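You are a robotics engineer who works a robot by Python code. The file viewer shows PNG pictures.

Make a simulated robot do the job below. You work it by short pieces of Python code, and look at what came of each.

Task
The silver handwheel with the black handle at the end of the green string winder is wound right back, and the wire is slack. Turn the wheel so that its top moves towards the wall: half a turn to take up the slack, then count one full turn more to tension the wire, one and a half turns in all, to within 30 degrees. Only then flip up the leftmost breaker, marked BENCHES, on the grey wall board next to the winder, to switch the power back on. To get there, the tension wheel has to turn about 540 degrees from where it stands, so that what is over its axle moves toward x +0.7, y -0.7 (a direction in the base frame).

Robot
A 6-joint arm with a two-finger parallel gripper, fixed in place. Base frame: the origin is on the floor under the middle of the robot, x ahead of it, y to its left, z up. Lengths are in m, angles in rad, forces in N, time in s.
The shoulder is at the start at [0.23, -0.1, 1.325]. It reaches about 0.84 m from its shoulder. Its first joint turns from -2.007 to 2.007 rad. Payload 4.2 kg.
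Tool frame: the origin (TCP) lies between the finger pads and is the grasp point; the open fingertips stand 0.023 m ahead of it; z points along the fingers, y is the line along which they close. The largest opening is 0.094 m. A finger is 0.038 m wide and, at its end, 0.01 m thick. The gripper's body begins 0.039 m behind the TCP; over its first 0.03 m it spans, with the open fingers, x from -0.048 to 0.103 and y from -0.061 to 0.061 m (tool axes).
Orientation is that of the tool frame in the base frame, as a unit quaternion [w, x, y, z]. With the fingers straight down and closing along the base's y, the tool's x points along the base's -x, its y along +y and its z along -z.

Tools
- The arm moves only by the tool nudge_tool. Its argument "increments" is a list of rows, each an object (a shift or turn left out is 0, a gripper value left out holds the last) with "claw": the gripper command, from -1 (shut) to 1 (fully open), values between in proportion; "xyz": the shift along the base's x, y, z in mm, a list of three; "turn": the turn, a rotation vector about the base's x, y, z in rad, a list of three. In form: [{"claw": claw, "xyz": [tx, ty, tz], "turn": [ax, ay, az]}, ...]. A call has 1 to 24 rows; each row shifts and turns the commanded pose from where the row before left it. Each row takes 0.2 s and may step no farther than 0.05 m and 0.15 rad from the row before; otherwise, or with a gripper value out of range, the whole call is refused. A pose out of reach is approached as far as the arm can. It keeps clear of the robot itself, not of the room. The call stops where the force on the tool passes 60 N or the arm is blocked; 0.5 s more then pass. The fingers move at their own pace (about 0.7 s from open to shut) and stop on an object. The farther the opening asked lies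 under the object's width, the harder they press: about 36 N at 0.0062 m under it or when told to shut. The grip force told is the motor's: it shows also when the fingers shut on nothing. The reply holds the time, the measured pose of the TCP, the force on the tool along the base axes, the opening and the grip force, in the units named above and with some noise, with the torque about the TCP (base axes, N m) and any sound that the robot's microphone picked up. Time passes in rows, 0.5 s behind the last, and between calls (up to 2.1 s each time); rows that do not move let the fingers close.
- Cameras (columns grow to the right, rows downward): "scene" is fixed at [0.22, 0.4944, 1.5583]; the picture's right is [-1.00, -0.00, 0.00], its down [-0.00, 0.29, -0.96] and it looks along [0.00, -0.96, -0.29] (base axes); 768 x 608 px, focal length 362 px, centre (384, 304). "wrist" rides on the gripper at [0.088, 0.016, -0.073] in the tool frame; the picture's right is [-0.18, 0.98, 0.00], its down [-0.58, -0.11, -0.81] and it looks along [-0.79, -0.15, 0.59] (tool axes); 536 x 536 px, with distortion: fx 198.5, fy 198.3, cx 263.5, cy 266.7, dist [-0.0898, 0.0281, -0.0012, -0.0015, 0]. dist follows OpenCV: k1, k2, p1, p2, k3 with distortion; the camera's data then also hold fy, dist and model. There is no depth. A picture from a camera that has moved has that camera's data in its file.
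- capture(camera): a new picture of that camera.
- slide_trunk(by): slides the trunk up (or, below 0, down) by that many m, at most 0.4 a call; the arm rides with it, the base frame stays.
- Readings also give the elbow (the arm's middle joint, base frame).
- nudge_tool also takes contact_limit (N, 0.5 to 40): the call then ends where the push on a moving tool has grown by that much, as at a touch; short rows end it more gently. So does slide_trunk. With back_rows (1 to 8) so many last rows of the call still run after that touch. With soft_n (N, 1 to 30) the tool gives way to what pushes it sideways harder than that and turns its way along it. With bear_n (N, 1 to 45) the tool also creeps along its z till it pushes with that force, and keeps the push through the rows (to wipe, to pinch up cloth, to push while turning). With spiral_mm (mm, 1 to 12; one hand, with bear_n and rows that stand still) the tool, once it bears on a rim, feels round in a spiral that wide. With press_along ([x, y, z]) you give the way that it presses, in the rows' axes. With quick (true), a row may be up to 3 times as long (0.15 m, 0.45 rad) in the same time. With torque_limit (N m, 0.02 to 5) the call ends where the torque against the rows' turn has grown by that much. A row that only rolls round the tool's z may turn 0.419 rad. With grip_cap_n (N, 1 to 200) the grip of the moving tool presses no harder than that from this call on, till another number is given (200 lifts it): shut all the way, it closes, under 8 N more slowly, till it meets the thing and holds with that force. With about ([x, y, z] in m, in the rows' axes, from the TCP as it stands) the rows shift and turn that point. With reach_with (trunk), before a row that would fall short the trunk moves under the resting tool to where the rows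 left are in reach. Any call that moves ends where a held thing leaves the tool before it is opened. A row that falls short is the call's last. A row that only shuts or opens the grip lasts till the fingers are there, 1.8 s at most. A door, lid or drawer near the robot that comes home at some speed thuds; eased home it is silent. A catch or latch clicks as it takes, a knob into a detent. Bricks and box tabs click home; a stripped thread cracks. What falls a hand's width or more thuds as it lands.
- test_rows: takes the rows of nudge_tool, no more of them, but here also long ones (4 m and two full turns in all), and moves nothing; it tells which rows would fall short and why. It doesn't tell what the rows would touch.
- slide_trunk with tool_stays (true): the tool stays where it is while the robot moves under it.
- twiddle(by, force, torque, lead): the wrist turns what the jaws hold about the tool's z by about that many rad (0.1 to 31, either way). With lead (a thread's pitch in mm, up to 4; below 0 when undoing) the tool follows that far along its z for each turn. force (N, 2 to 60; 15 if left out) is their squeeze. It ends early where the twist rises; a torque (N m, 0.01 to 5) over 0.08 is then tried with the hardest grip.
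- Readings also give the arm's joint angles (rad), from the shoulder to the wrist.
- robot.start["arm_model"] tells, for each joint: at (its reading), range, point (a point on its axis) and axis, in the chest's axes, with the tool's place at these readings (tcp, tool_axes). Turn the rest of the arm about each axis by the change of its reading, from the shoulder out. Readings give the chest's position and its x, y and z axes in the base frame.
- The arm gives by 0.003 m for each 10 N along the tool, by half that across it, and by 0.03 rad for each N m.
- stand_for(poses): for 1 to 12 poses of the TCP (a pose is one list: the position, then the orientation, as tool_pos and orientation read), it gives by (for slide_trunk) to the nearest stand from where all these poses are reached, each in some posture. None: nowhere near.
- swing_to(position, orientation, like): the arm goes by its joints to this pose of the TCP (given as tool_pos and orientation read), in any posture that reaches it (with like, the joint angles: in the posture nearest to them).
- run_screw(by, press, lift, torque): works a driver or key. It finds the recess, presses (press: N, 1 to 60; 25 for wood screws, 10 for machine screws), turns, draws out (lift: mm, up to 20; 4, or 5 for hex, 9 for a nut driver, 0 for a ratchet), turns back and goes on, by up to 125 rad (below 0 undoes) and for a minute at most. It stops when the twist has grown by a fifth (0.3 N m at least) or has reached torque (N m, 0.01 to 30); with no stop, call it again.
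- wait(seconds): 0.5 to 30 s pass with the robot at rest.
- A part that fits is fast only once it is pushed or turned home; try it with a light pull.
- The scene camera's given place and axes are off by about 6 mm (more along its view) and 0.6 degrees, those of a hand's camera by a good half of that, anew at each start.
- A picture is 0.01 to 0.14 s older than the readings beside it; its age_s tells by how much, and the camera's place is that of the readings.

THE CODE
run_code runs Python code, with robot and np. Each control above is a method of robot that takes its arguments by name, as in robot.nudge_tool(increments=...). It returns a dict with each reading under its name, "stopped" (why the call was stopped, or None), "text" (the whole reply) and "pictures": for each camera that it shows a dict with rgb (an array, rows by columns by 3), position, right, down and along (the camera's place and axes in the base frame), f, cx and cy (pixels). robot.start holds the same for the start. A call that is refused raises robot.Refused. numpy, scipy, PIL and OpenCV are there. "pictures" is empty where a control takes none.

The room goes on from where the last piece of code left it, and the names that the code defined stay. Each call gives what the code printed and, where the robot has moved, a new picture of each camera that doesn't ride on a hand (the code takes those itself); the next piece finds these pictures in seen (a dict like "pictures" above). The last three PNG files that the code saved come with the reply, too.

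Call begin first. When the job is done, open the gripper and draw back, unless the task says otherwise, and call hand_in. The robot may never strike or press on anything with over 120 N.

Request:
begin()

```text
The code runs in /workdir/runs/start0.
clock: 0.0
tool_pos: [0.4966, 0.0777, 1.5362]
orientation: [0.0, 0.0, 1.0, 0.0]
force: [-0.4, 0.3, -0.1]
moment: [-0.02, -0.02, 0.01]
finger_gap: 0.0941
finger_force: 0.0
joint angles: [-0.435, -0.035, 0.0, 1.606, -0.698, 1.571, 1.133]
elbow: [0.2522, -0.0912, 1.6757]
trunk travel left (down, up): [-0.92, 0.07]
chest position: [0.2304, -0.0004, 1.3259]
chest axes: [[1.0, -0.0002, 0.0], [0.0002, 1.0, 0.0], [0.0, 0.0, 1.0]]
at 0 s; pictures: scene
```

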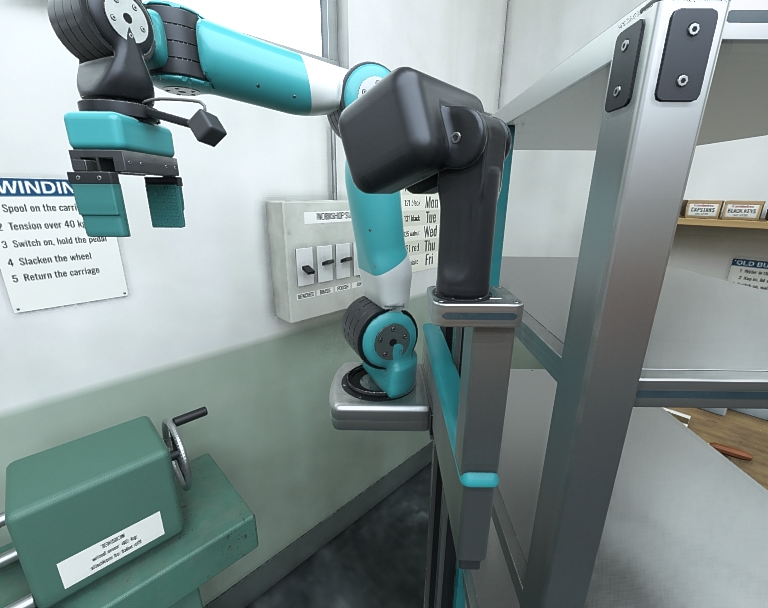

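```python
import numpy as np, cv2
from PIL import Image
print({k:v for k,v in robot.start.items() if k!='pictures'})
for k,p in robot.start['pictures'].items(): print(k,{a:b for a,b in p.items() if a!='rgb'})
r=robot.capture(camera='wrist')
p=r['pictures']['wrist']; print({a:b for a,b in p.items() if a!='rgb'})
Image.fromarray(p['rgb']).resize((1072,1072),Image.LANCZOS).save('w.png')
s=robot.start['pictures']['scene']['rgb']
Image.fromarray(s).resize((1536,1216),Image.LANCZOS).save('s.png')
```

```text
{'stopped': None, 'text': 'clock: 0.0\ntool_pos: [0.4966, 0.0777, 1.5362]\norientation: [0.0, 0.0, 1.0, 0.0]\nforce: [-0.4, 0.3, -0.1]\nmoment: [-0.02, -0.02, 0.01]\nfinger_gap: 0.0941\nfinger_force: 0.0\njoint angles: [-0.435, -0.035, 0.0, 1.606, -0.698, 1.571, 1.133]\nelbow: [0.2522, -0.0912, 1.6757]\ntrunk travel left (down, up): [-0.92, 0.07]\nchest position: [0.2304, -0.0004, 1.3259]\nchest axes: [[1.0, -0.0002, 0.0], [0.0002, 1.0, 0.0], [0.0, 0.0, 1.0]]', 'clock': 0.0, 'tool_pos': [0.4966, 0.0777, 1.5362], 'orientation': [0.0, 0.0, 1.0, 0.0], 'force': [-0.4, 0.3, -0.1], 'moment': [-0.02, -0.02, 0.01], 'finger_gap': 0.0941, 'finger_force': 0.0, 'joint angles': [-0.435, -0.035, 0.0, 1.606, -0.698, 1.571, 1.133], 'elbow': [0.2522, -0.0912, 1.6757], 'trunk travel left (down, up)': [-0.92, 0.07], 'chest position': [0.2304, -0.0004, 1.3259], 'chest axes': [[1.0, -0.0002, 0.0], [0.0002, 1.0, 0.0], [0.0, 0.0, 1.0]], 'arm_model': {'at': [-0.43424, -0.03456, 0.0, 1.60535, -0.69866, 1.5708, 1.13324], 'range': [[-1.95477, 1.95477], [-0.31416, 2.70526], [0.0, 0.0], [0.03491, 2.56563], [-1.46608, 1.46608], [-2.00713, 2.00713], [-3.00197, 3.00197]], 'point': [[-0.0001, -0.1, -0.0999], [-0.0001, -0.0999, 0.0001], [-0.0034, -0.1015, 0.105], [0.0221, -0.0897, 0.3509], [0.2345, 0.0089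, 0.3874], [0.2667, 0.0777, 0.3874], [0.2667, 0.0777, 0.3174]], 'axis': [[0.0, 0.0, -1.0], [-0.4208, 0.9072, -0.0001], [0.0, 0.0, 0.0], [-0.4208, 0.9072, -0.0001], [0.0, 0.0, -1.0], [-0.9057, 0.424, 0.0], [0.0, 0.0, -1.0]], 'slides': [False, False, False, False, False, False, False], 'tcp': [0.2667, 0.0777, 0.2104], 'tool_axes': [[-1.0, 0.0003, 0.0], [0.0003, 1.0, 0.0], [0.0, 0.0, -1.0]]}}
scene {'position': array([0.22  , 0.4944, 1.5583]), 'right': array([-1.    , -0.0043,  0.    ]), 'down': array([-0.0013,  0.2917, -0.9565]), 'along': array([ 0.0041, -0.9565, -0.2917]), 'f': 362.3, 'cx': 384.0, 'cy': 304.0, 'age_s': 0.099}
wrist {'position': array([0.4073, 0.0935, 1.608 ]), 'right': array([ 1.838e-01,  9.829e-01, -6.000e-04]), 'down': array([ 0.5808, -0.108 ,  0.8069]), 'along': array([ 0.793 , -0.1487, -0.5907]), 'f': 198.5, 'cx': 263.5, 'cy': 266.7, 'fy': 198.3, 'dist': array([-0.0898,  0.0281, -0.0012, -0.0015,  0.    ]), 'model': 'radial', 'age_s': 0.086}
{'position': array([0.4073, 0.0935, 1.608 ]), 'right': array([ 1.838e-01,  9.829e-01, -6.000e-04]), 'down': array([ 0.5808, -0.108 ,  0.8069]), 'along': array([ 0.793 , -0.1487, -0.5907]), 'f': 198.5, 'cx': 263.5, 'cy': 266.7, 'fy': 198.3, 'dist': array([-0.0898,  0.0281, -0.0012, -0.0015,  0.    ]), 'model': 'radial', 'age_s': 0.086}
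at 0 s; pictures: w.png, s.png
```

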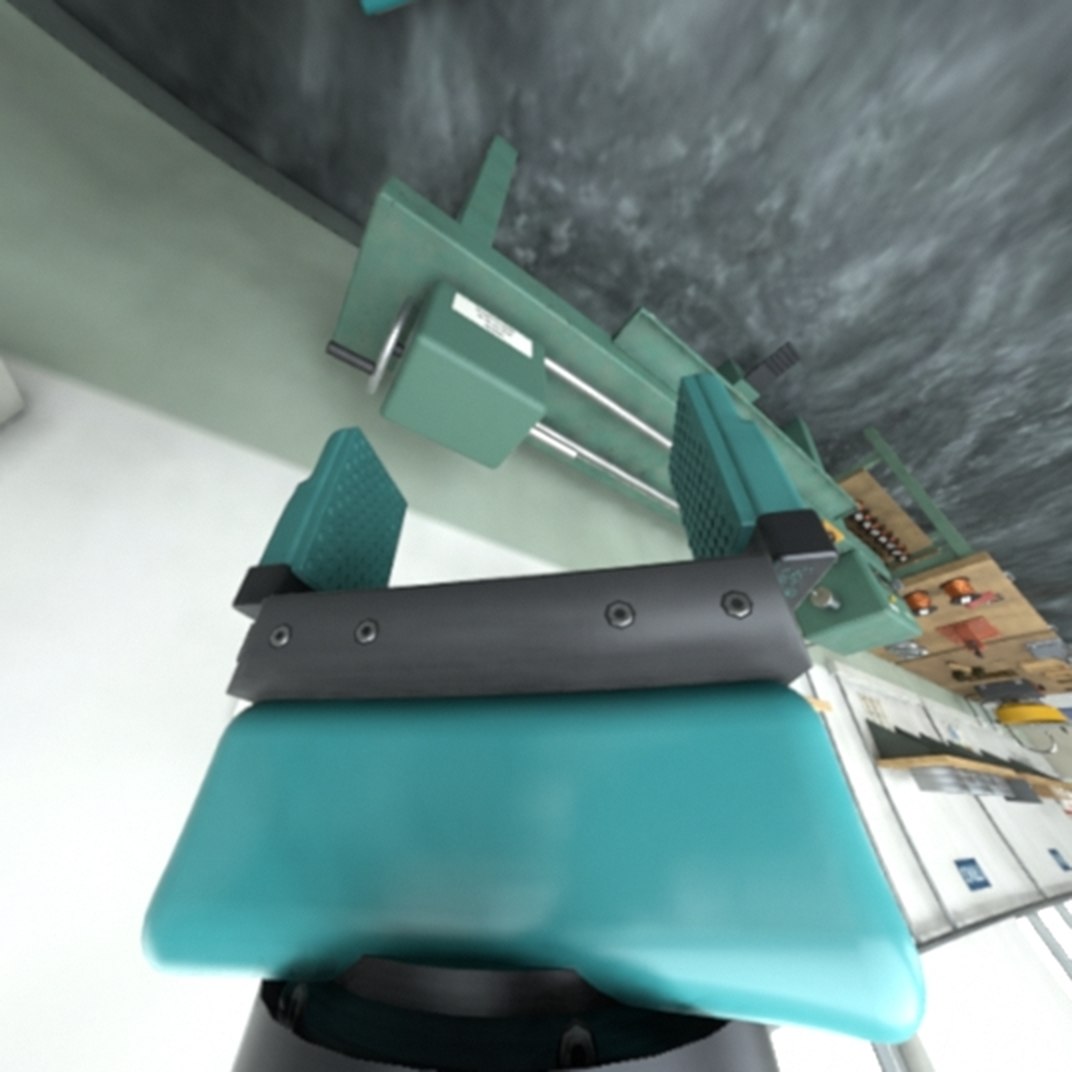

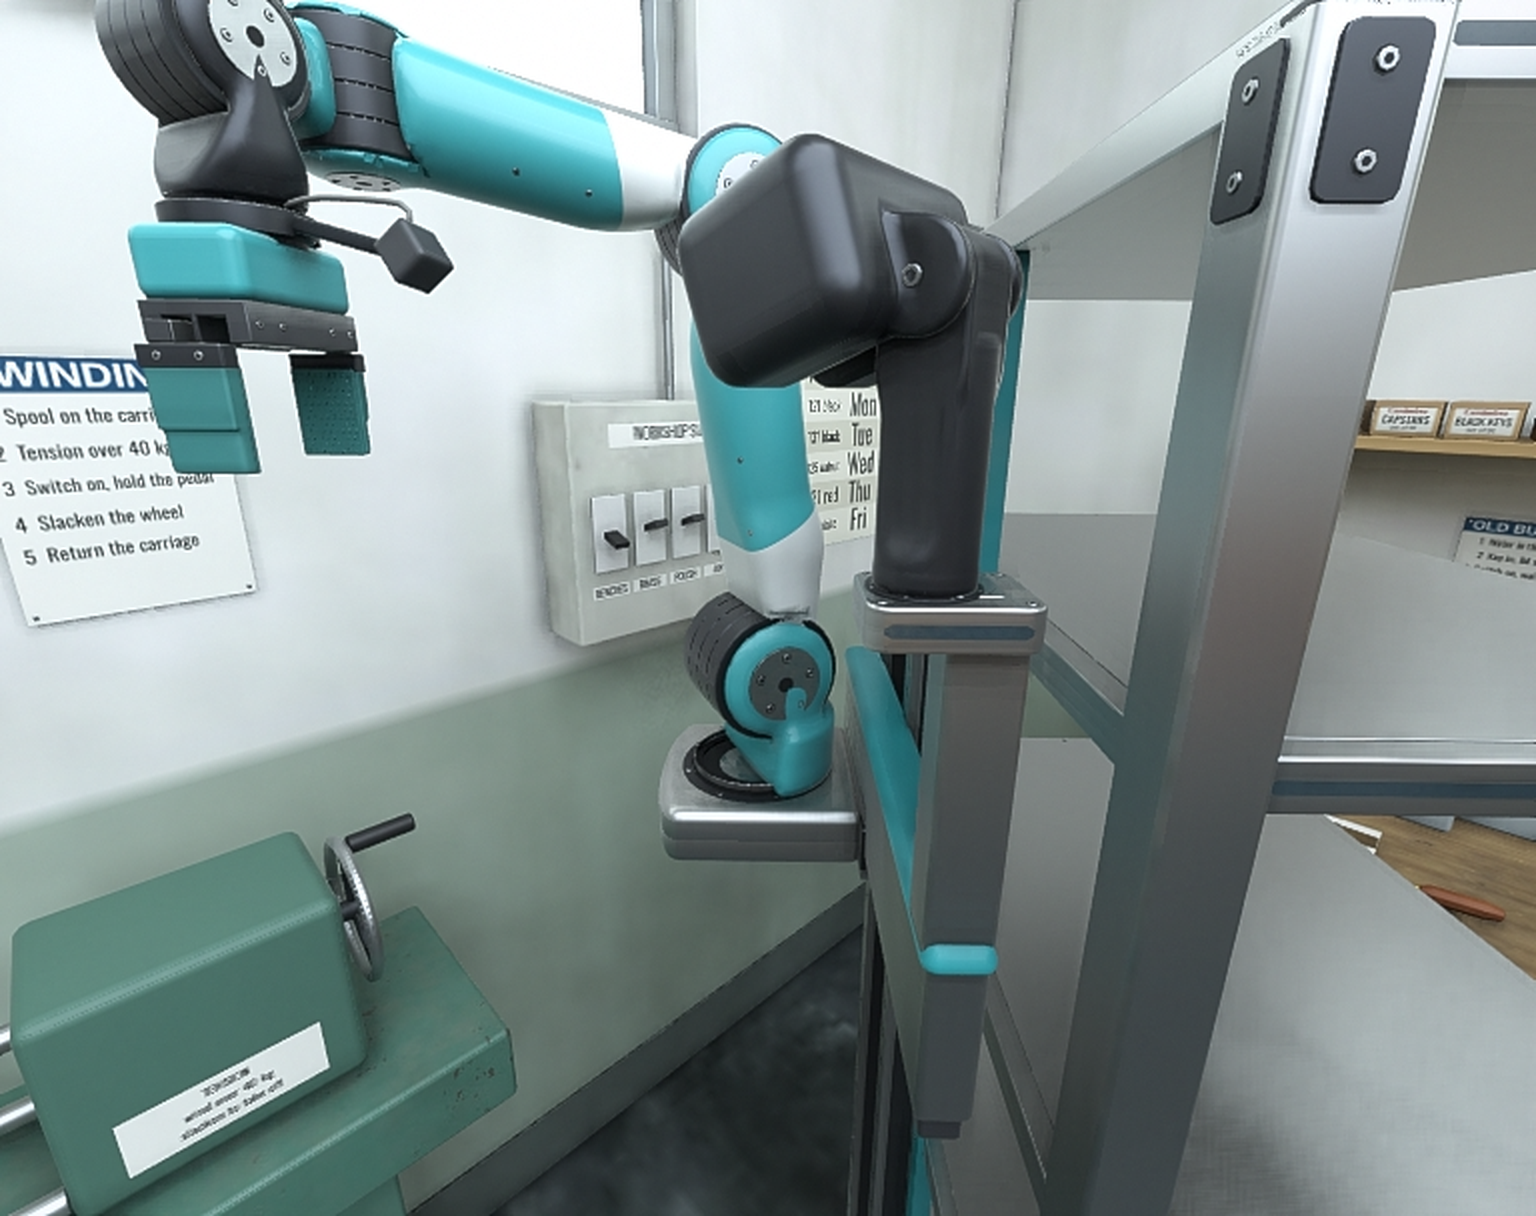

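```python
from scipy.spatial.transform import Rotation as Rot
def ray(p,uv):
    u,v=uv
    if 'dist' in p and p.get('dist') is not None:
        K=np.array([[p['f'],0,p['cx']],[0,p.get('fy',p['f']),p['cy']],[0,0,1.]])
        n=cv2.undistortPointsIter(np.array([[[u,v]]],float),K,np.array(p['dist'],float),None,None,(3,100,1e-9))[0,0]
    else:
        n=np.array([(u-p['cx'])/p['f'],(v-p['cy'])/p['f']])
    d=np.array(p['right'])*n[0]+np.array(p['down'])*n[1]+np.array(p['along'])
    return np.array(p['position'],float),d/np.linalg.norm(d)
def proj(p,X):
    X=np.atleast_2d(X)-np.array(p['position'])
    c=np.stack([X@p['right'],X@p['down'],X@p['along']],1)
    K=np.array([[p['f'],0,p['cx']],[0,p.get('fy',p['f']),p['cy']],[0,0,1.]])
    d=np.array(p['dist'],float) if p.get('dist') is not None else np.zeros(5)
    return cv2.projectPoints(c,np.zeros(3),np.zeros(3),K,d)[0][:,0]
def tri(obs):
    A=np.zeros((3,3));b=np.zeros(3);R=[ray(p,uv) for p,uv in obs]
    for o,d in R:
        M=np.eye(3)-np.outer(d,d);A+=M;b+=M@o
    X=np.linalg.solve(A,b)
    return X,[float(np.linalg.norm(np.cross(X-o,d))) for o,d in R]
def crop(p,box,scale,name,marks=None,grid=10):
    x0,y0,x1,y1=box
    im=Image.fromarray(p['rgb']).crop(box).resize(((x1-x0)*scale,(y1-y0)*scale),Image.BICUBIC)
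    a=np.array(im).copy()
    if grid:
        for x in range((x0//grid+1)*grid,x1,grid):
            X=int((x-x0+.5)*scale); cv2.line(a,(X,0),(X,8),(255,0,0),1); cv2.putText(a,str(x),(X-12,20),0,0.38,(255,0,0),1)
        for y in range((y0//grid+1)*grid,y1,grid):
            Y=int((y-y0+.5)*scale); cv2.line(a,(0,Y),(8,Y),(255,0,0),1); cv2.putText(a,str(y),(10,Y+4),0,0.38,(255,0,0),1)
    if marks is not None:
        for u,v in marks:
            cv2.circle(a,(int((u-x0+.5)*scale),int((v-y0+.5)*scale)),2,(255,0,255),-1)
    if name: Image.fromarray(a).save(name)
    return a
S0=robot.start['pictures']['scene'];W0=p
crop(S0,(140,390,240,510),8,'a.png');crop(W0,(150,130,250,230),9,'b.png');crop(S0,(255,190,375,330),7,'c.png')
print(tri([(S0,(206,411)),(W0,(165,173.5))]))
print(tri([(S0,(174,421)),(W0,(187,183.5))]))
```

```text
(array([ 0.63149955, -0.22894698,  1.08007259]), [0.0007999666355458966, 0.000799966635545859])
(array([ 0.67065844, -0.17601505,  1.09040068]), [0.003544172047978533, 0.0035441720479785555])
at 0 s; pictures: a.png, b.png, c.png
```

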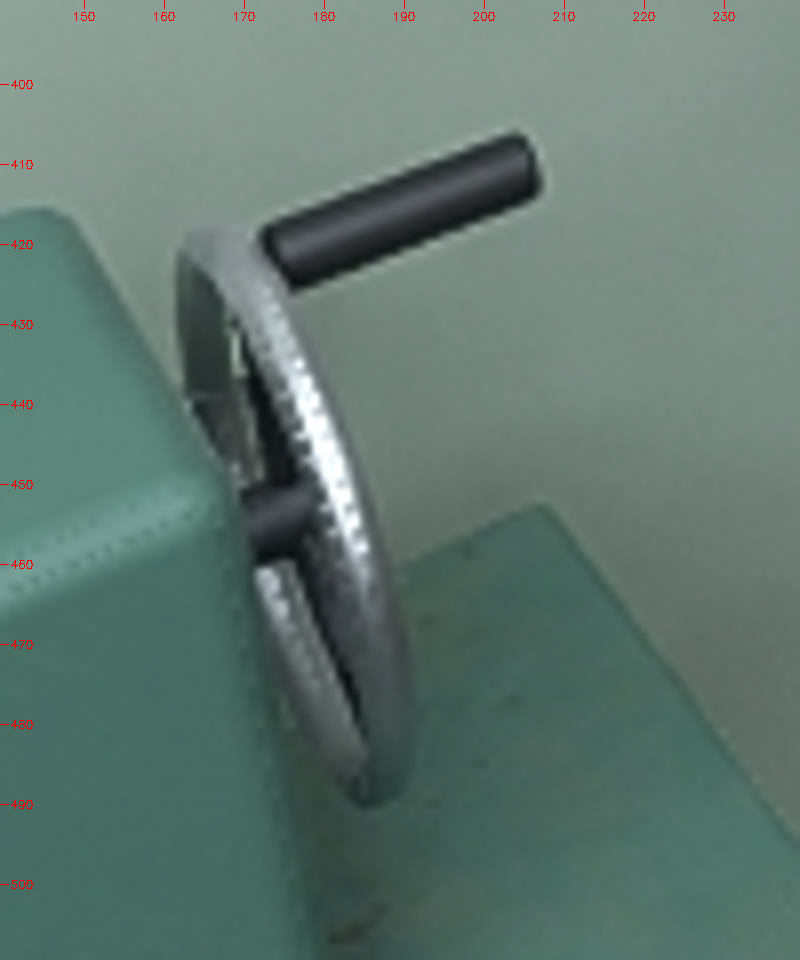

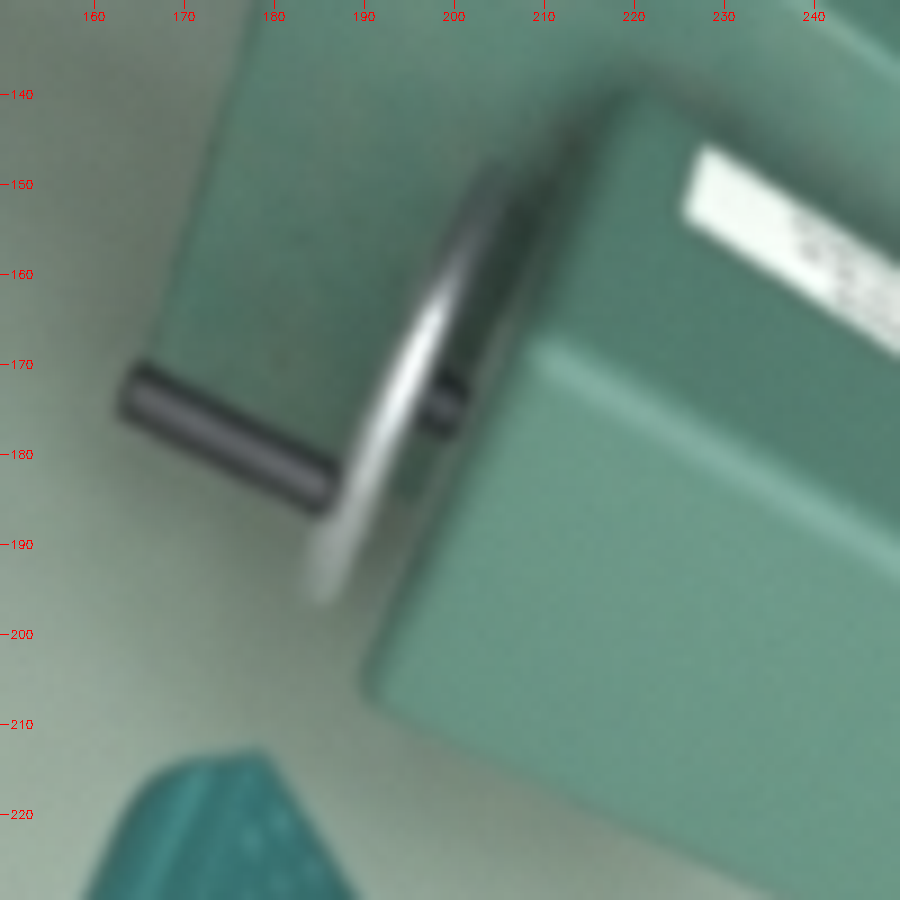

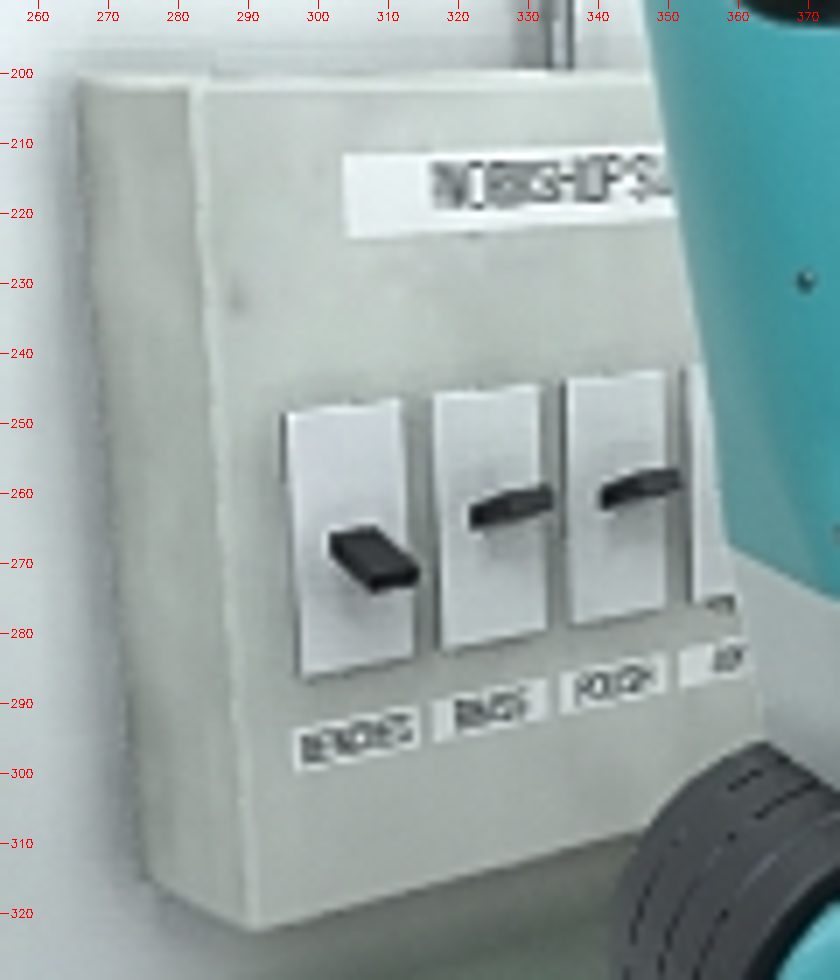

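```python
A=np.array([1,1,0])/2**.5; Wv=np.array([1,-1,0])/2**.5; Z=np.array([0,0,1.])
def awz(X): X=np.array(X);return np.array([X@A,X@Wv,X[2]]).round(4)
def P(a,w,z): return a*A+w*Wv+z*Z
for n,s,w in [('board back',(275,315),(12,203)),('board front',(291,322),(2,180)),('tip',(205.5,410.5),(164.5,173)),('base',(174,421.5),(187,184)),('hub',(176,454),(197,174)),('benchcorner',(255,516),(193,92)),('benchfar',(207,453),(166,172)),('box top near',(165,451),(209,169)),('box top far',(147,416),(190,206))]:
    X,e=tri([(S0,s),(W0,w)]);print(n,X.round(3),awz(X),np.round(e,4))
print('shoulder',awz([.23,-.1,1.325]),'tcp',awz(robot.start['tool_pos']))
def quat(R):
    q=Rot.from_matrix(R).as_quat();return [float(q[3]),float(q[0]),float(q[1]),float(q[2])]
def mat(q): return Rot.from_quat([q[1],q[2],q[3],q[0]]).as_matrix()
def frame(z,x):
    z=np.array(z,float);z/=np.linalg.norm(z);x=np.array(x,float);x=x-z*(x@z);x/=np.linalg.norm(x);return np.stack([x,np.cross(z,x),z],1)
def tiltR(t): # t: tilt of the fingers from straight down toward +a
    return frame(-Z*np.cos(t)+A*np.sin(t), -A*np.cos(t)-Z*np.sin(t))
for t in [0,0.4,0.8,1.2,1.57]:
    poses=[list(P(0.30,0.605+0.07*np.sin(th),1.02+0.07*np.cos(th)))+quat(tiltR(t)) for th in np.linspace(0,2*np.pi,8,endpoint=False)]
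    try: print(t,robot.stand_for(poses=poses)['text'])
    except Exception as e: print(t,e)
```

```text
board back [ 0.578 -0.616  1.182] [-0.0267  0.8442  1.1819] [0.0003 0.0003]
board front [ 0.526 -0.587  1.166] [-0.0431  0.7866  1.166 ] [0.0062 0.0062]
tip [ 0.63  -0.227  1.083] [0.2847 0.6063 1.0827] [0.0022 0.0022]
base [ 0.673 -0.179  1.087] [0.3498 0.6023 1.0873] [0.003 0.003]
hub [ 0.684 -0.174  1.006] [0.3608 0.6071 1.0064] [0.0008 0.0008]
benchcorner [ 0.506 -0.132  0.878] [0.2643 0.4517 0.8782] [0.0009 0.0009]
benchfar [ 0.72  -0.355  0.861] [0.2577 0.7602 0.8609] [0.0012 0.0012]
box top near [ 0.652 -0.104  1.072] [0.387  0.5344 1.0717] [0.0035 0.0035]
box top far [ 0.752 -0.21   1.079] [0.3833 0.6809 1.0789] [0.0038 0.0038]
shoulder [0.0919 0.2333 1.325 ] tcp [0.4061 0.2962 1.5362]
0 by: 0.0
0.4 by: 0.0
0.8 by: 0.0
1.2 by: 0.0
1.57 by: None
at 0 s; pictures: scene
```

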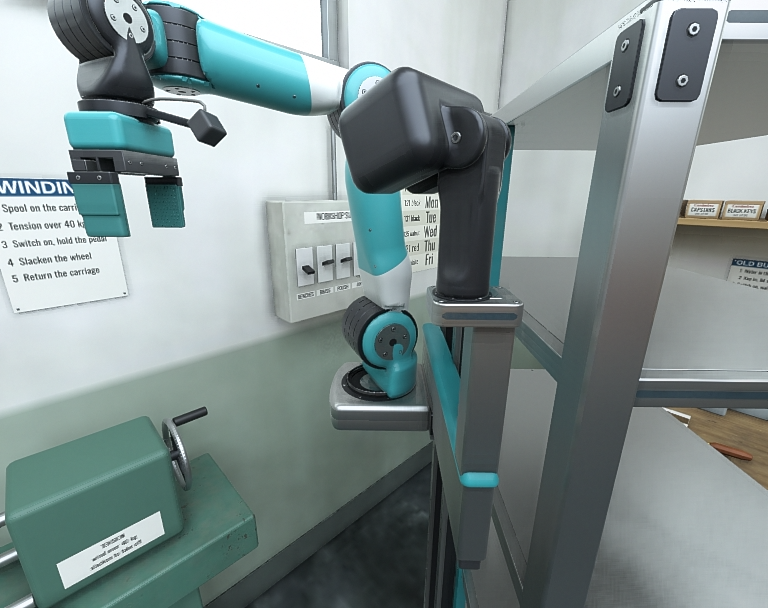

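```python
last=robot.start
def upd(r):
    global last
    if 'tool_pos' in r: last=r
    return r
def cur(): return np.array(last['tool_pos'],float),mat(last['orientation'])
def rows_to(pos,R=None,step=0.03,astep=0.1,claw=None,frm=None):
    p0,R0=frm if frm is not None else cur()
    if R is None: R=R0
    d=np.array(pos)-p0; rv=Rot.from_matrix(R@R0.T).as_rotvec()
    n=int(max(1,np.ceil(np.linalg.norm(d)/step),np.ceil(np.linalg.norm(rv)/astep)))
    rows=[{'xyz':[float(x) for x in d/n*1000],'turn':[float(x) for x in rv/n]} for i in range(n)]
    if claw is not None: rows[0]['claw']=claw
    return rows
def show(r):
    print('t',r['clock'],'awz',awz(r['tool_pos']),'F(awz)',awz(r['force']).round(1),'M',awz(r['moment']).round(2),'gap',r['finger_gap'],r['finger_force'],'stopped',r['stopped'])
    print('  q',r.get('joint angles'),'elbow',awz(r['elbow']),'trunk',r.get('trunk travel left (down, up)'))
    for l in r['text'].split('\n'):
        if not l.startswith(('clock','tool_pos','orientation','force:','moment','finger_','joint angles','elbow','trunk travel','chest')): print('  >>',l)
def go(pos,R=None,step=0.03,astep=0.1,claw=None,quiet=False,**kw):
    rows=rows_to(pos,R,step,astep,claw)
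    for i in range(0,len(rows),24):
        r=upd(robot.nudge_tool(increments=rows[i:i+24],**kw))
        if r['stopped']: break
    if not quiet: show(r)
    return r
def cap(c='wrist'):
    r=robot.capture(camera=c); upd(r); return r['pictures'][c]
def big(p,name,s=2): Image.fromarray(p['rgb']).resize((p['rgb'].shape[1]*s,p['rgb'].shape[0]*s),Image.LANCZOS).save(name)
rows=rows_to(P(0.27,0.50,1.27),tiltR(0.6))
print(len(rows));print(robot.test_rows(increments=rows)['text'])
```

```text
13
every row is in reach
at 0 s; pictures: scene
```

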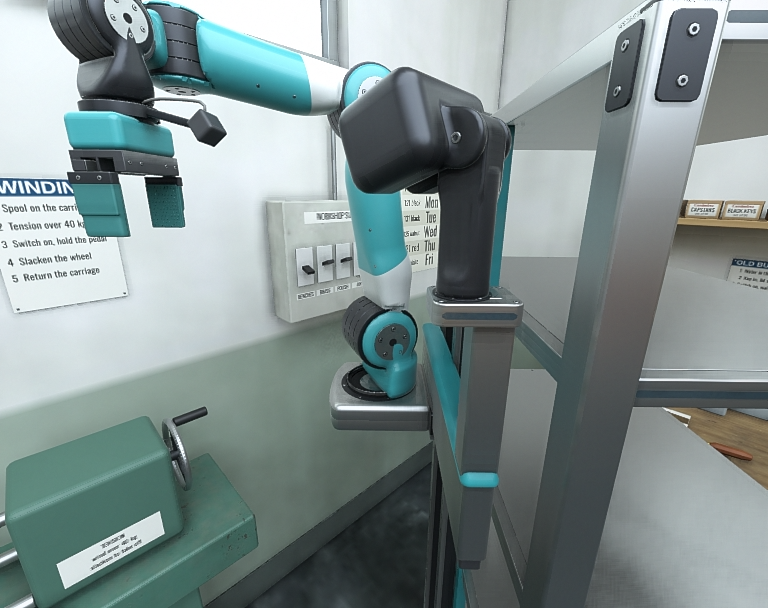

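```python
r=go(P(0.27,0.50,1.27),tiltR(0.6))
W1=cap();big(W1,'w.png')
```

```text
t 3.8 awz [0.2712 0.5014 1.2661] F(awz) [-0.1 -1.3 -0.8] M [-0.03  0.   -0.05] gap 0.0941 0.1 stopped None
  q [0.663, 0.208, 0.0, 2.461, -0.634, 0.314, -1.197] elbow [0.1048 0.3397 1.6585] trunk [-0.92, 0.07]
  >> joints allow a turn about the tool's z of: [4.189, -1.745]
at 4 s; pictures: scene, w.png
```

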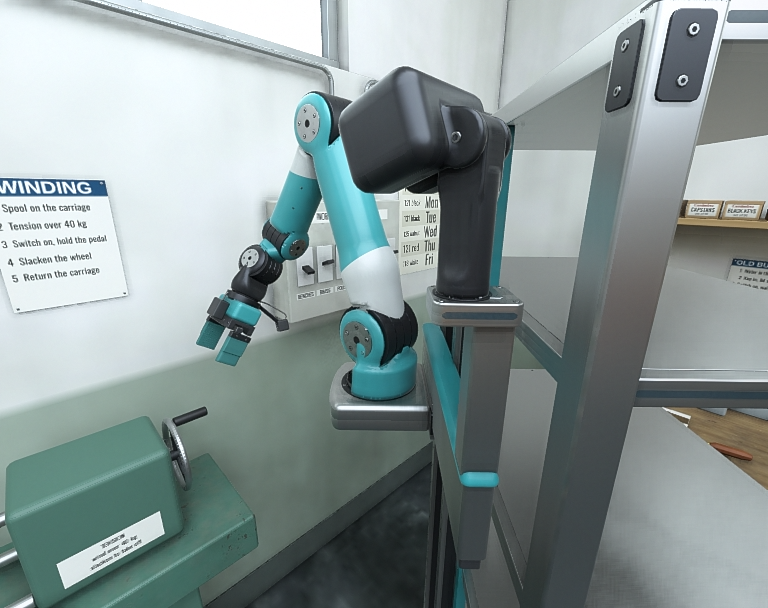

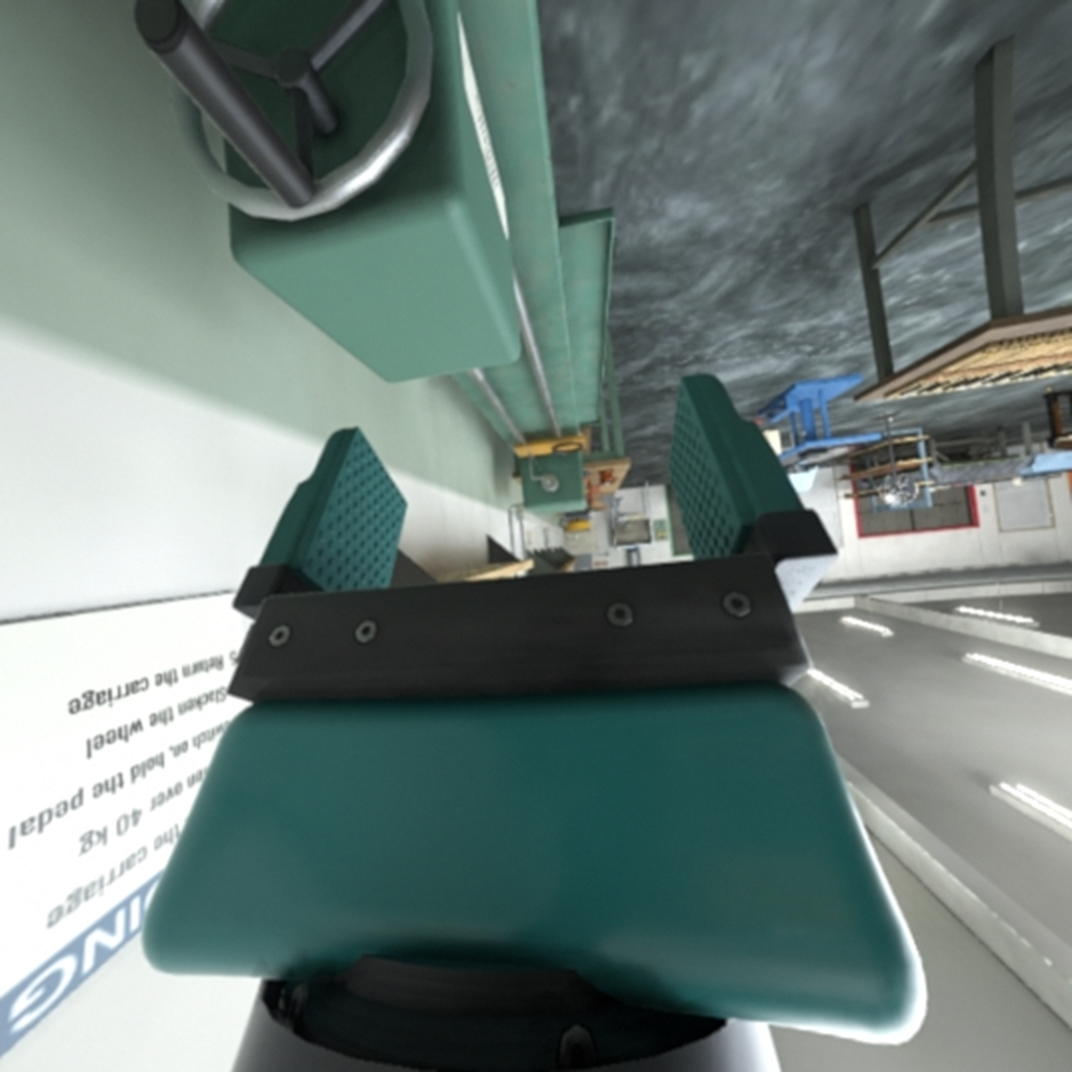

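```python
r=go(P(0.24,0.605,1.19),tiltR(0.3));robot.wait(seconds=0.5);W2=cap();big(W2,'w2.png')
r=go(P(0.22,0.53,1.10),tiltR(0.2));robot.wait(seconds=0.5);W3=cap();big(W3,'w3.png')
r=go(P(0.21,0.67,1.10),tiltR(0.2));robot.wait(seconds=0.5);W4=cap();big(W4,'w4.png')
```

```text
t 5.3 awz [0.2386 0.6071 1.1913] F(awz) [ 0.3 -0.4 -0.3] M [-0.01 -0.04 -0.02] gap 0.0941 0.1 stopped None
  q [0.602, 0.518, 0.0, 2.117, -0.326, 0.436, -1.234] elbow [0.131  0.4338 1.6126] trunk [-0.92, 0.07]
  >> joints allow a turn about the tool's z of: [4.189, -1.745]
t 7.1 awz [0.2227 0.5274 1.1034] F(awz) [-0.9 -1.2 -0.5] M [ 0.02 -0.04 -0.03] gap 0.0941 0.0 stopped None
  q [0.52, 0.656, 0.0, 2.393, -0.192, 0.035, -1.292] elbow [0.158  0.4679 1.5824] trunk [-0.92, 0.07]
  >> joints allow a turn about the tool's z of: [4.189, -1.571]
t 9.1 awz [0.2075 0.6712 1.0978] F(awz) [ 0.8 -1.3  0.3] M [ 0.   -0.03  0.01] gap 0.0941 0.0 stopped None
  q [0.639, 0.826, 0.0, 1.883, -0.215, 0.394, -1.337] elbow [0.1343 0.5106 1.5354] trunk [-0.92, 0.07]
  >> joints allow a turn about the tool's z of: [4.363, -1.571]
at 10 s; pictures: scene, w2.png, w3.png, w4.png
```

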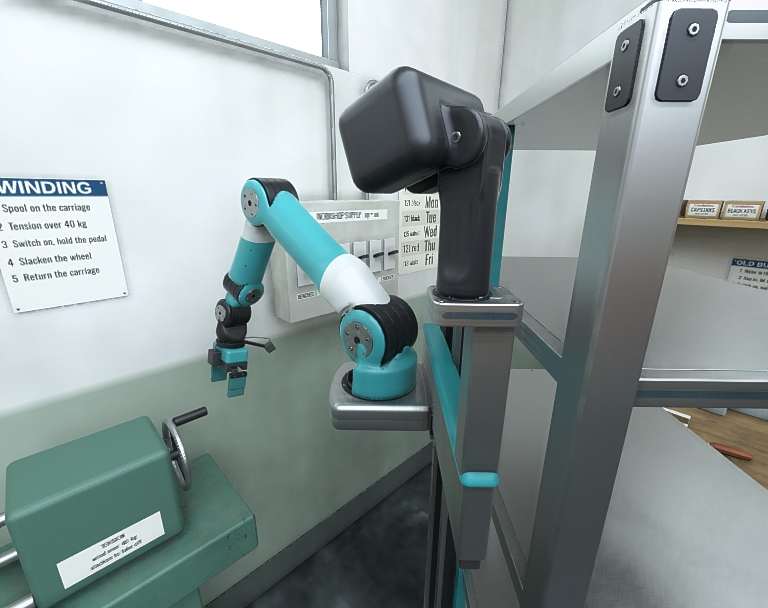

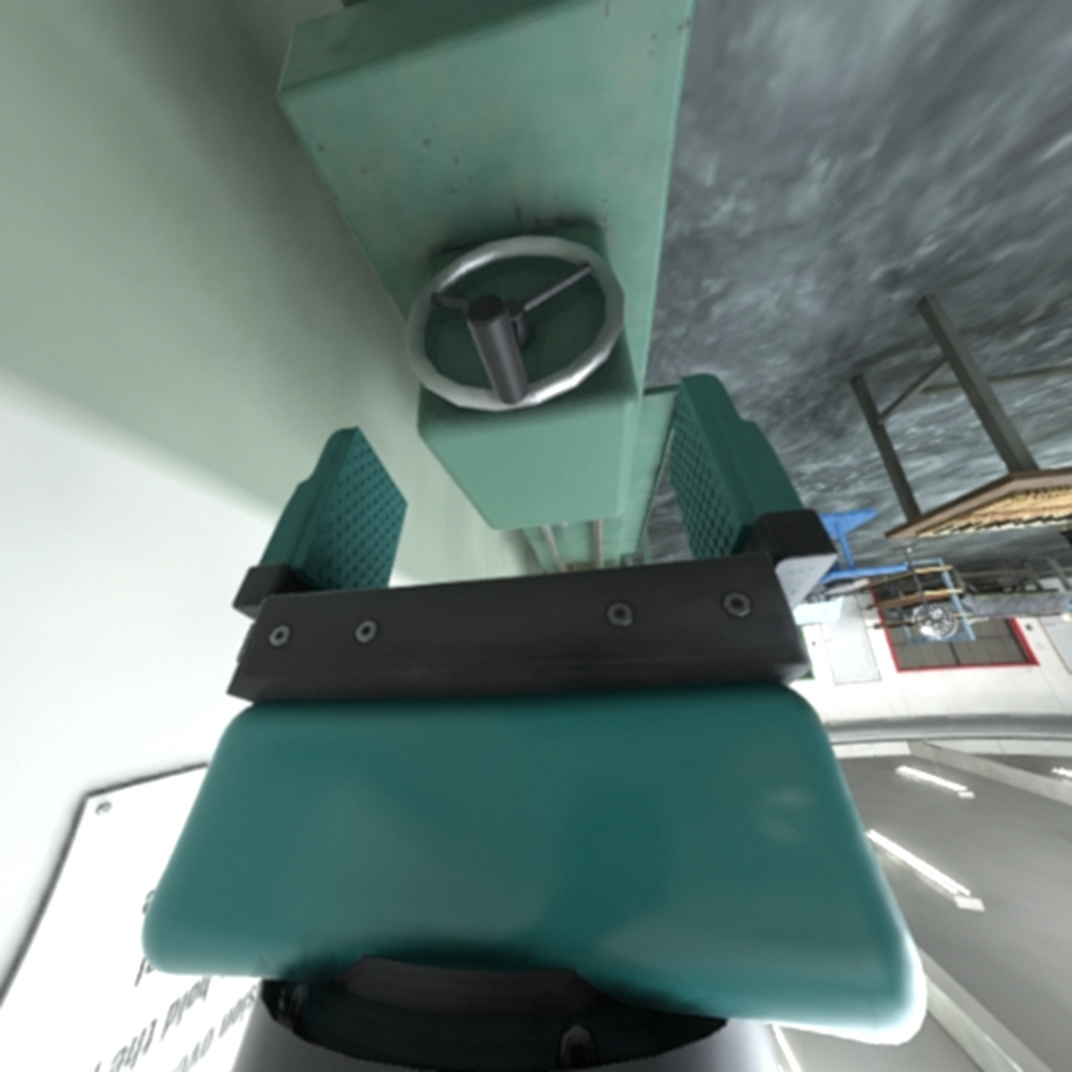

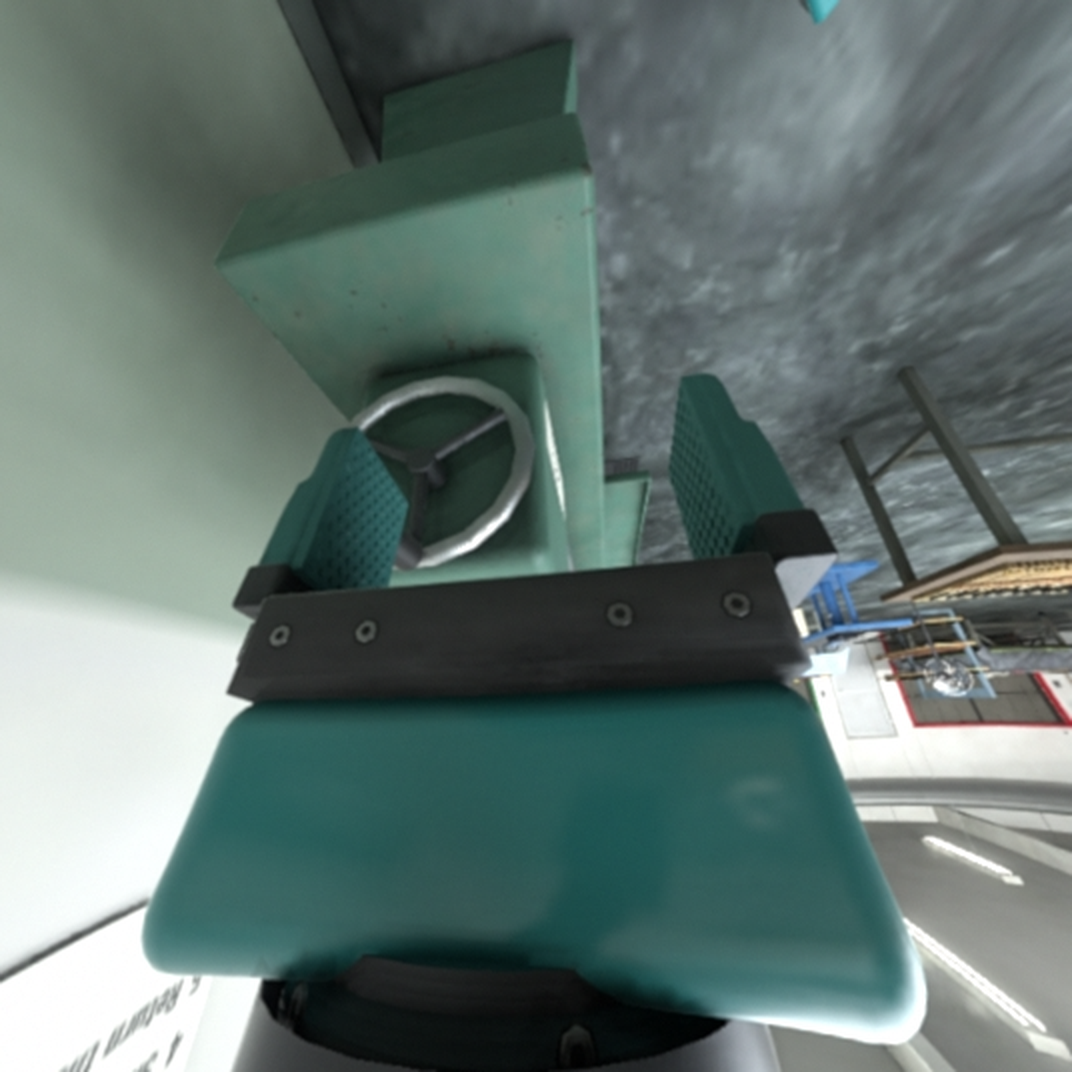

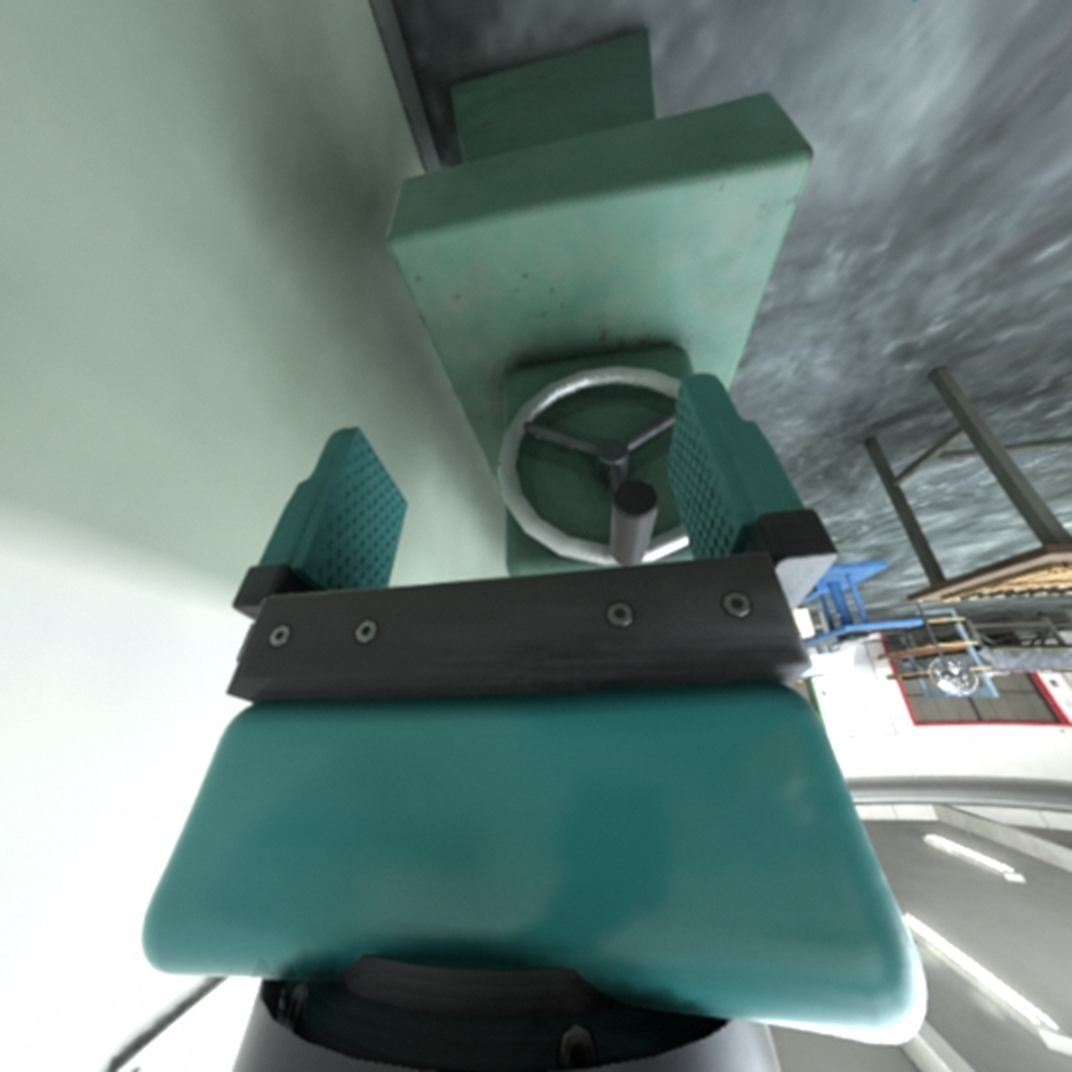

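```python
h=lambda u,v:((u-.5)/2,(v-.5)/2)
T={}
for n,obs in {'tip':[(W1,h(158,19)),(W2,h(485,308)),(W4,h(636,497)),(S0,(205.5,410.5)),(W0,(164.5,173))],
 'tipw':[(W1,h(158,19)),(W2,h(485,308)),(W4,h(636,497))],
 'hub':[(W1,h(291,66)),(W3,h(421,459)),(W4,h(613,451))],
 'base':[(W1,h(299,192)),(W2,h(512,392)),(W3,h(408,556)),(W4,h(627,553))],
 'bfar':[(W2,h(278,95)),(W3,h(216,264)),(W4,h(387,240))],
 'bnear':[(W3,h(592,172)),(W4,h(812,153)),(S0,(255,516))]}.items():
    X,e=tri(obs);T[n]=X;print(n,awz(X),np.round(e,4))
from scipy.optimize import least_squares
rim={ 'W2':[(530,245),(470,260),(428,297),(416,340),(440,385),(480,400),(560,383),(600,345),(616,300),(590,260)],
'W3':[(445,384),(400,395),(368,415),(490,396),(522,435),(520,480),(490,522),(450,550)],
'W4':[(615,375),(570,386),(530,411),(509,460),(520,508),(560,543),(670,386),(675,545)],
'W1':[(420,60),(412,110),(380,158),(335,195),(260,203),(220,183)]}
def circ(x,th):
    c=P(*x[:3]);ax=A*np.cos(x[4])+Wv*np.sin(x[4]);w=np.cross(ax,Z)
    return c+x[3]*(np.outer(np.sin(th),w)+np.outer(np.cos(th),Z))
th=np.linspace(0,2*np.pi,1440)
def res(x):
    out=[]
    for k,v in rim.items():
        uv=proj(globals()[k],circ(x,th))
        for q in v: out.append(np.min(np.linalg.norm(uv-np.array(h(*q)),axis=1)))
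    return np.array(out)
s=least_squares(res,[.36,.605,1.005,.08,0],diff_step=1e-4,x_scale=[.01,.01,.01,.01,.1]);print(s.x,np.sqrt(np.mean(s.fun**2)));wx=s.x
ims=[]
for p,box in [(W1,(50,0,230,120)),(W2,(170,100,350,220)),(W3,(130,175,310,295)),(W4,(220,175,400,295))]:
    ims.append(crop(p,box,4,None,marks=proj(p,np.vstack([circ(wx,th[::40]),T['tipw'],T['hub'],T['base']])),grid=20))
Image.fromarray(np.vstack([np.hstack(ims[:2]),np.hstack(ims[2:])])).save('a.png')
```

```text
tip [0.2776 0.6284 1.0594] [0.0023 0.0028 0.002  0.0095 0.005 ]
tipw [0.2779 0.6284 1.0562] [0.0008 0.0012 0.0007]
hub [0.3482 0.6275 0.977 ] [0.0012 0.0006 0.001 ]
base [0.3461 0.629  1.0569] [0.0019 0.0014 0.0006 0.0021]
bfar [0.25   0.7748 0.829 ] [0.001  0.0011 0.0001]
bnear [0.2497 0.483  0.8415] [0.0034 0.0024 0.0042]
[0.35235341 0.62776011 0.97751323 0.07939019 0.0290016 ] 1.0613595729004934
at 10 s; pictures: a.png
```

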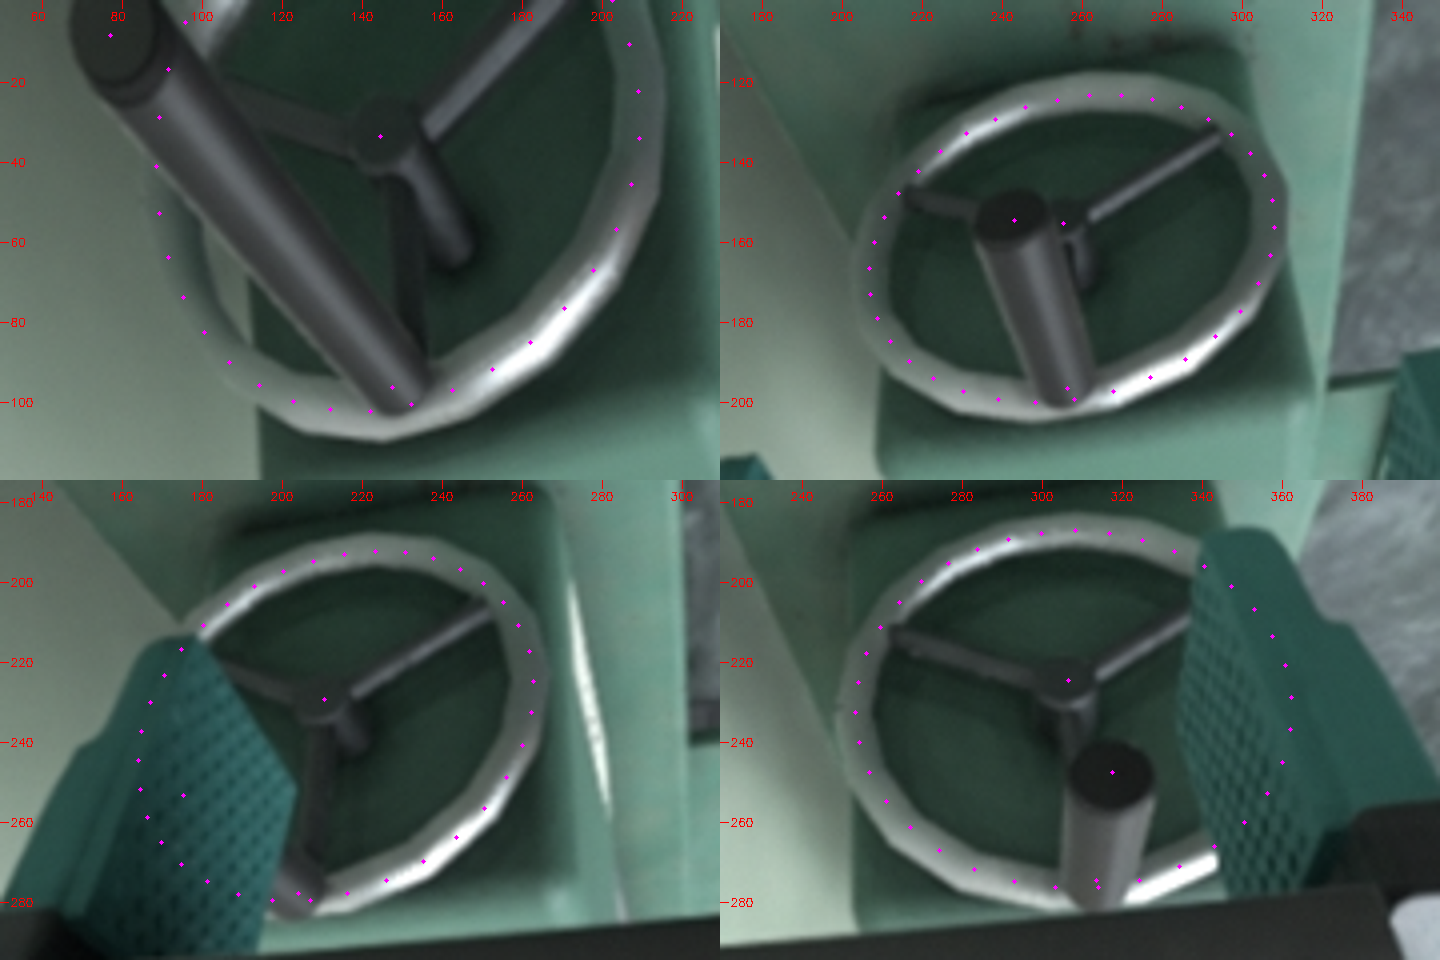

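```python
Rg=tiltR(0.6); cw,cz,rad=0.628,0.977,0.080; ag=0.303
G=P(ag,cw,cz+rad)
r=go(P(0.22,0.635,1.13),Rg,quiet=True)
r=go(G-0.06*Rg[:,2],Rg)
r=go(G-0.06*Rg[:,2],Rg)
def cpt(t,a=None): return P(ag if a is None else a,cw+rad*np.sin(t),cz+rad*np.cos(t))
rows=rows_to(G,Rg,step=1)
ts=np.linspace(0,2*np.pi,21)
rows+=[{'xyz':list(map(float,(cpt(b)-cpt(a))*1000))} for a,b in zip(ts[:-1],ts[1:])]
print(robot.test_rows(increments=rows)['text'])
W5=cap();big(W5,'w.png')
print(proj(W5,[T['tipw'],T['base']])*2)
```

```text
t 11.8 awz [0.2705 0.6267 1.1055] F(awz) [-0.3 -0.3  0.5] M [ 0.   -0.01  0.01] gap 0.0941 0.0 stopped None
  q [0.696, 0.852, 0.0, 2.03, -0.607, 0.164, -1.354] elbow [0.1189 0.5199 1.5271] trunk [-0.92, 0.07]
  >> joints allow a turn about the tool's z of: [4.363, -1.571]
t 12.3 awz [0.2682 0.6288 1.1058] F(awz) [ 0.1 -0.9 -0.3] M [ 0.01 -0.01  0.01] gap 0.0941 0.0 stopped None
  q [0.703, 0.85, 0.0, 2.026, -0.609, 0.171, -1.356] elbow [0.1159 0.5204 1.5293] trunk [-0.92, 0.07]
  >> joints allow a turn about the tool's z of: [4.363, -1.571]
every row is in reach
[[515.98290625 363.10811627]
 [539.16607361 425.36566593]]
at 12 s; pictures: scene, w.png
```

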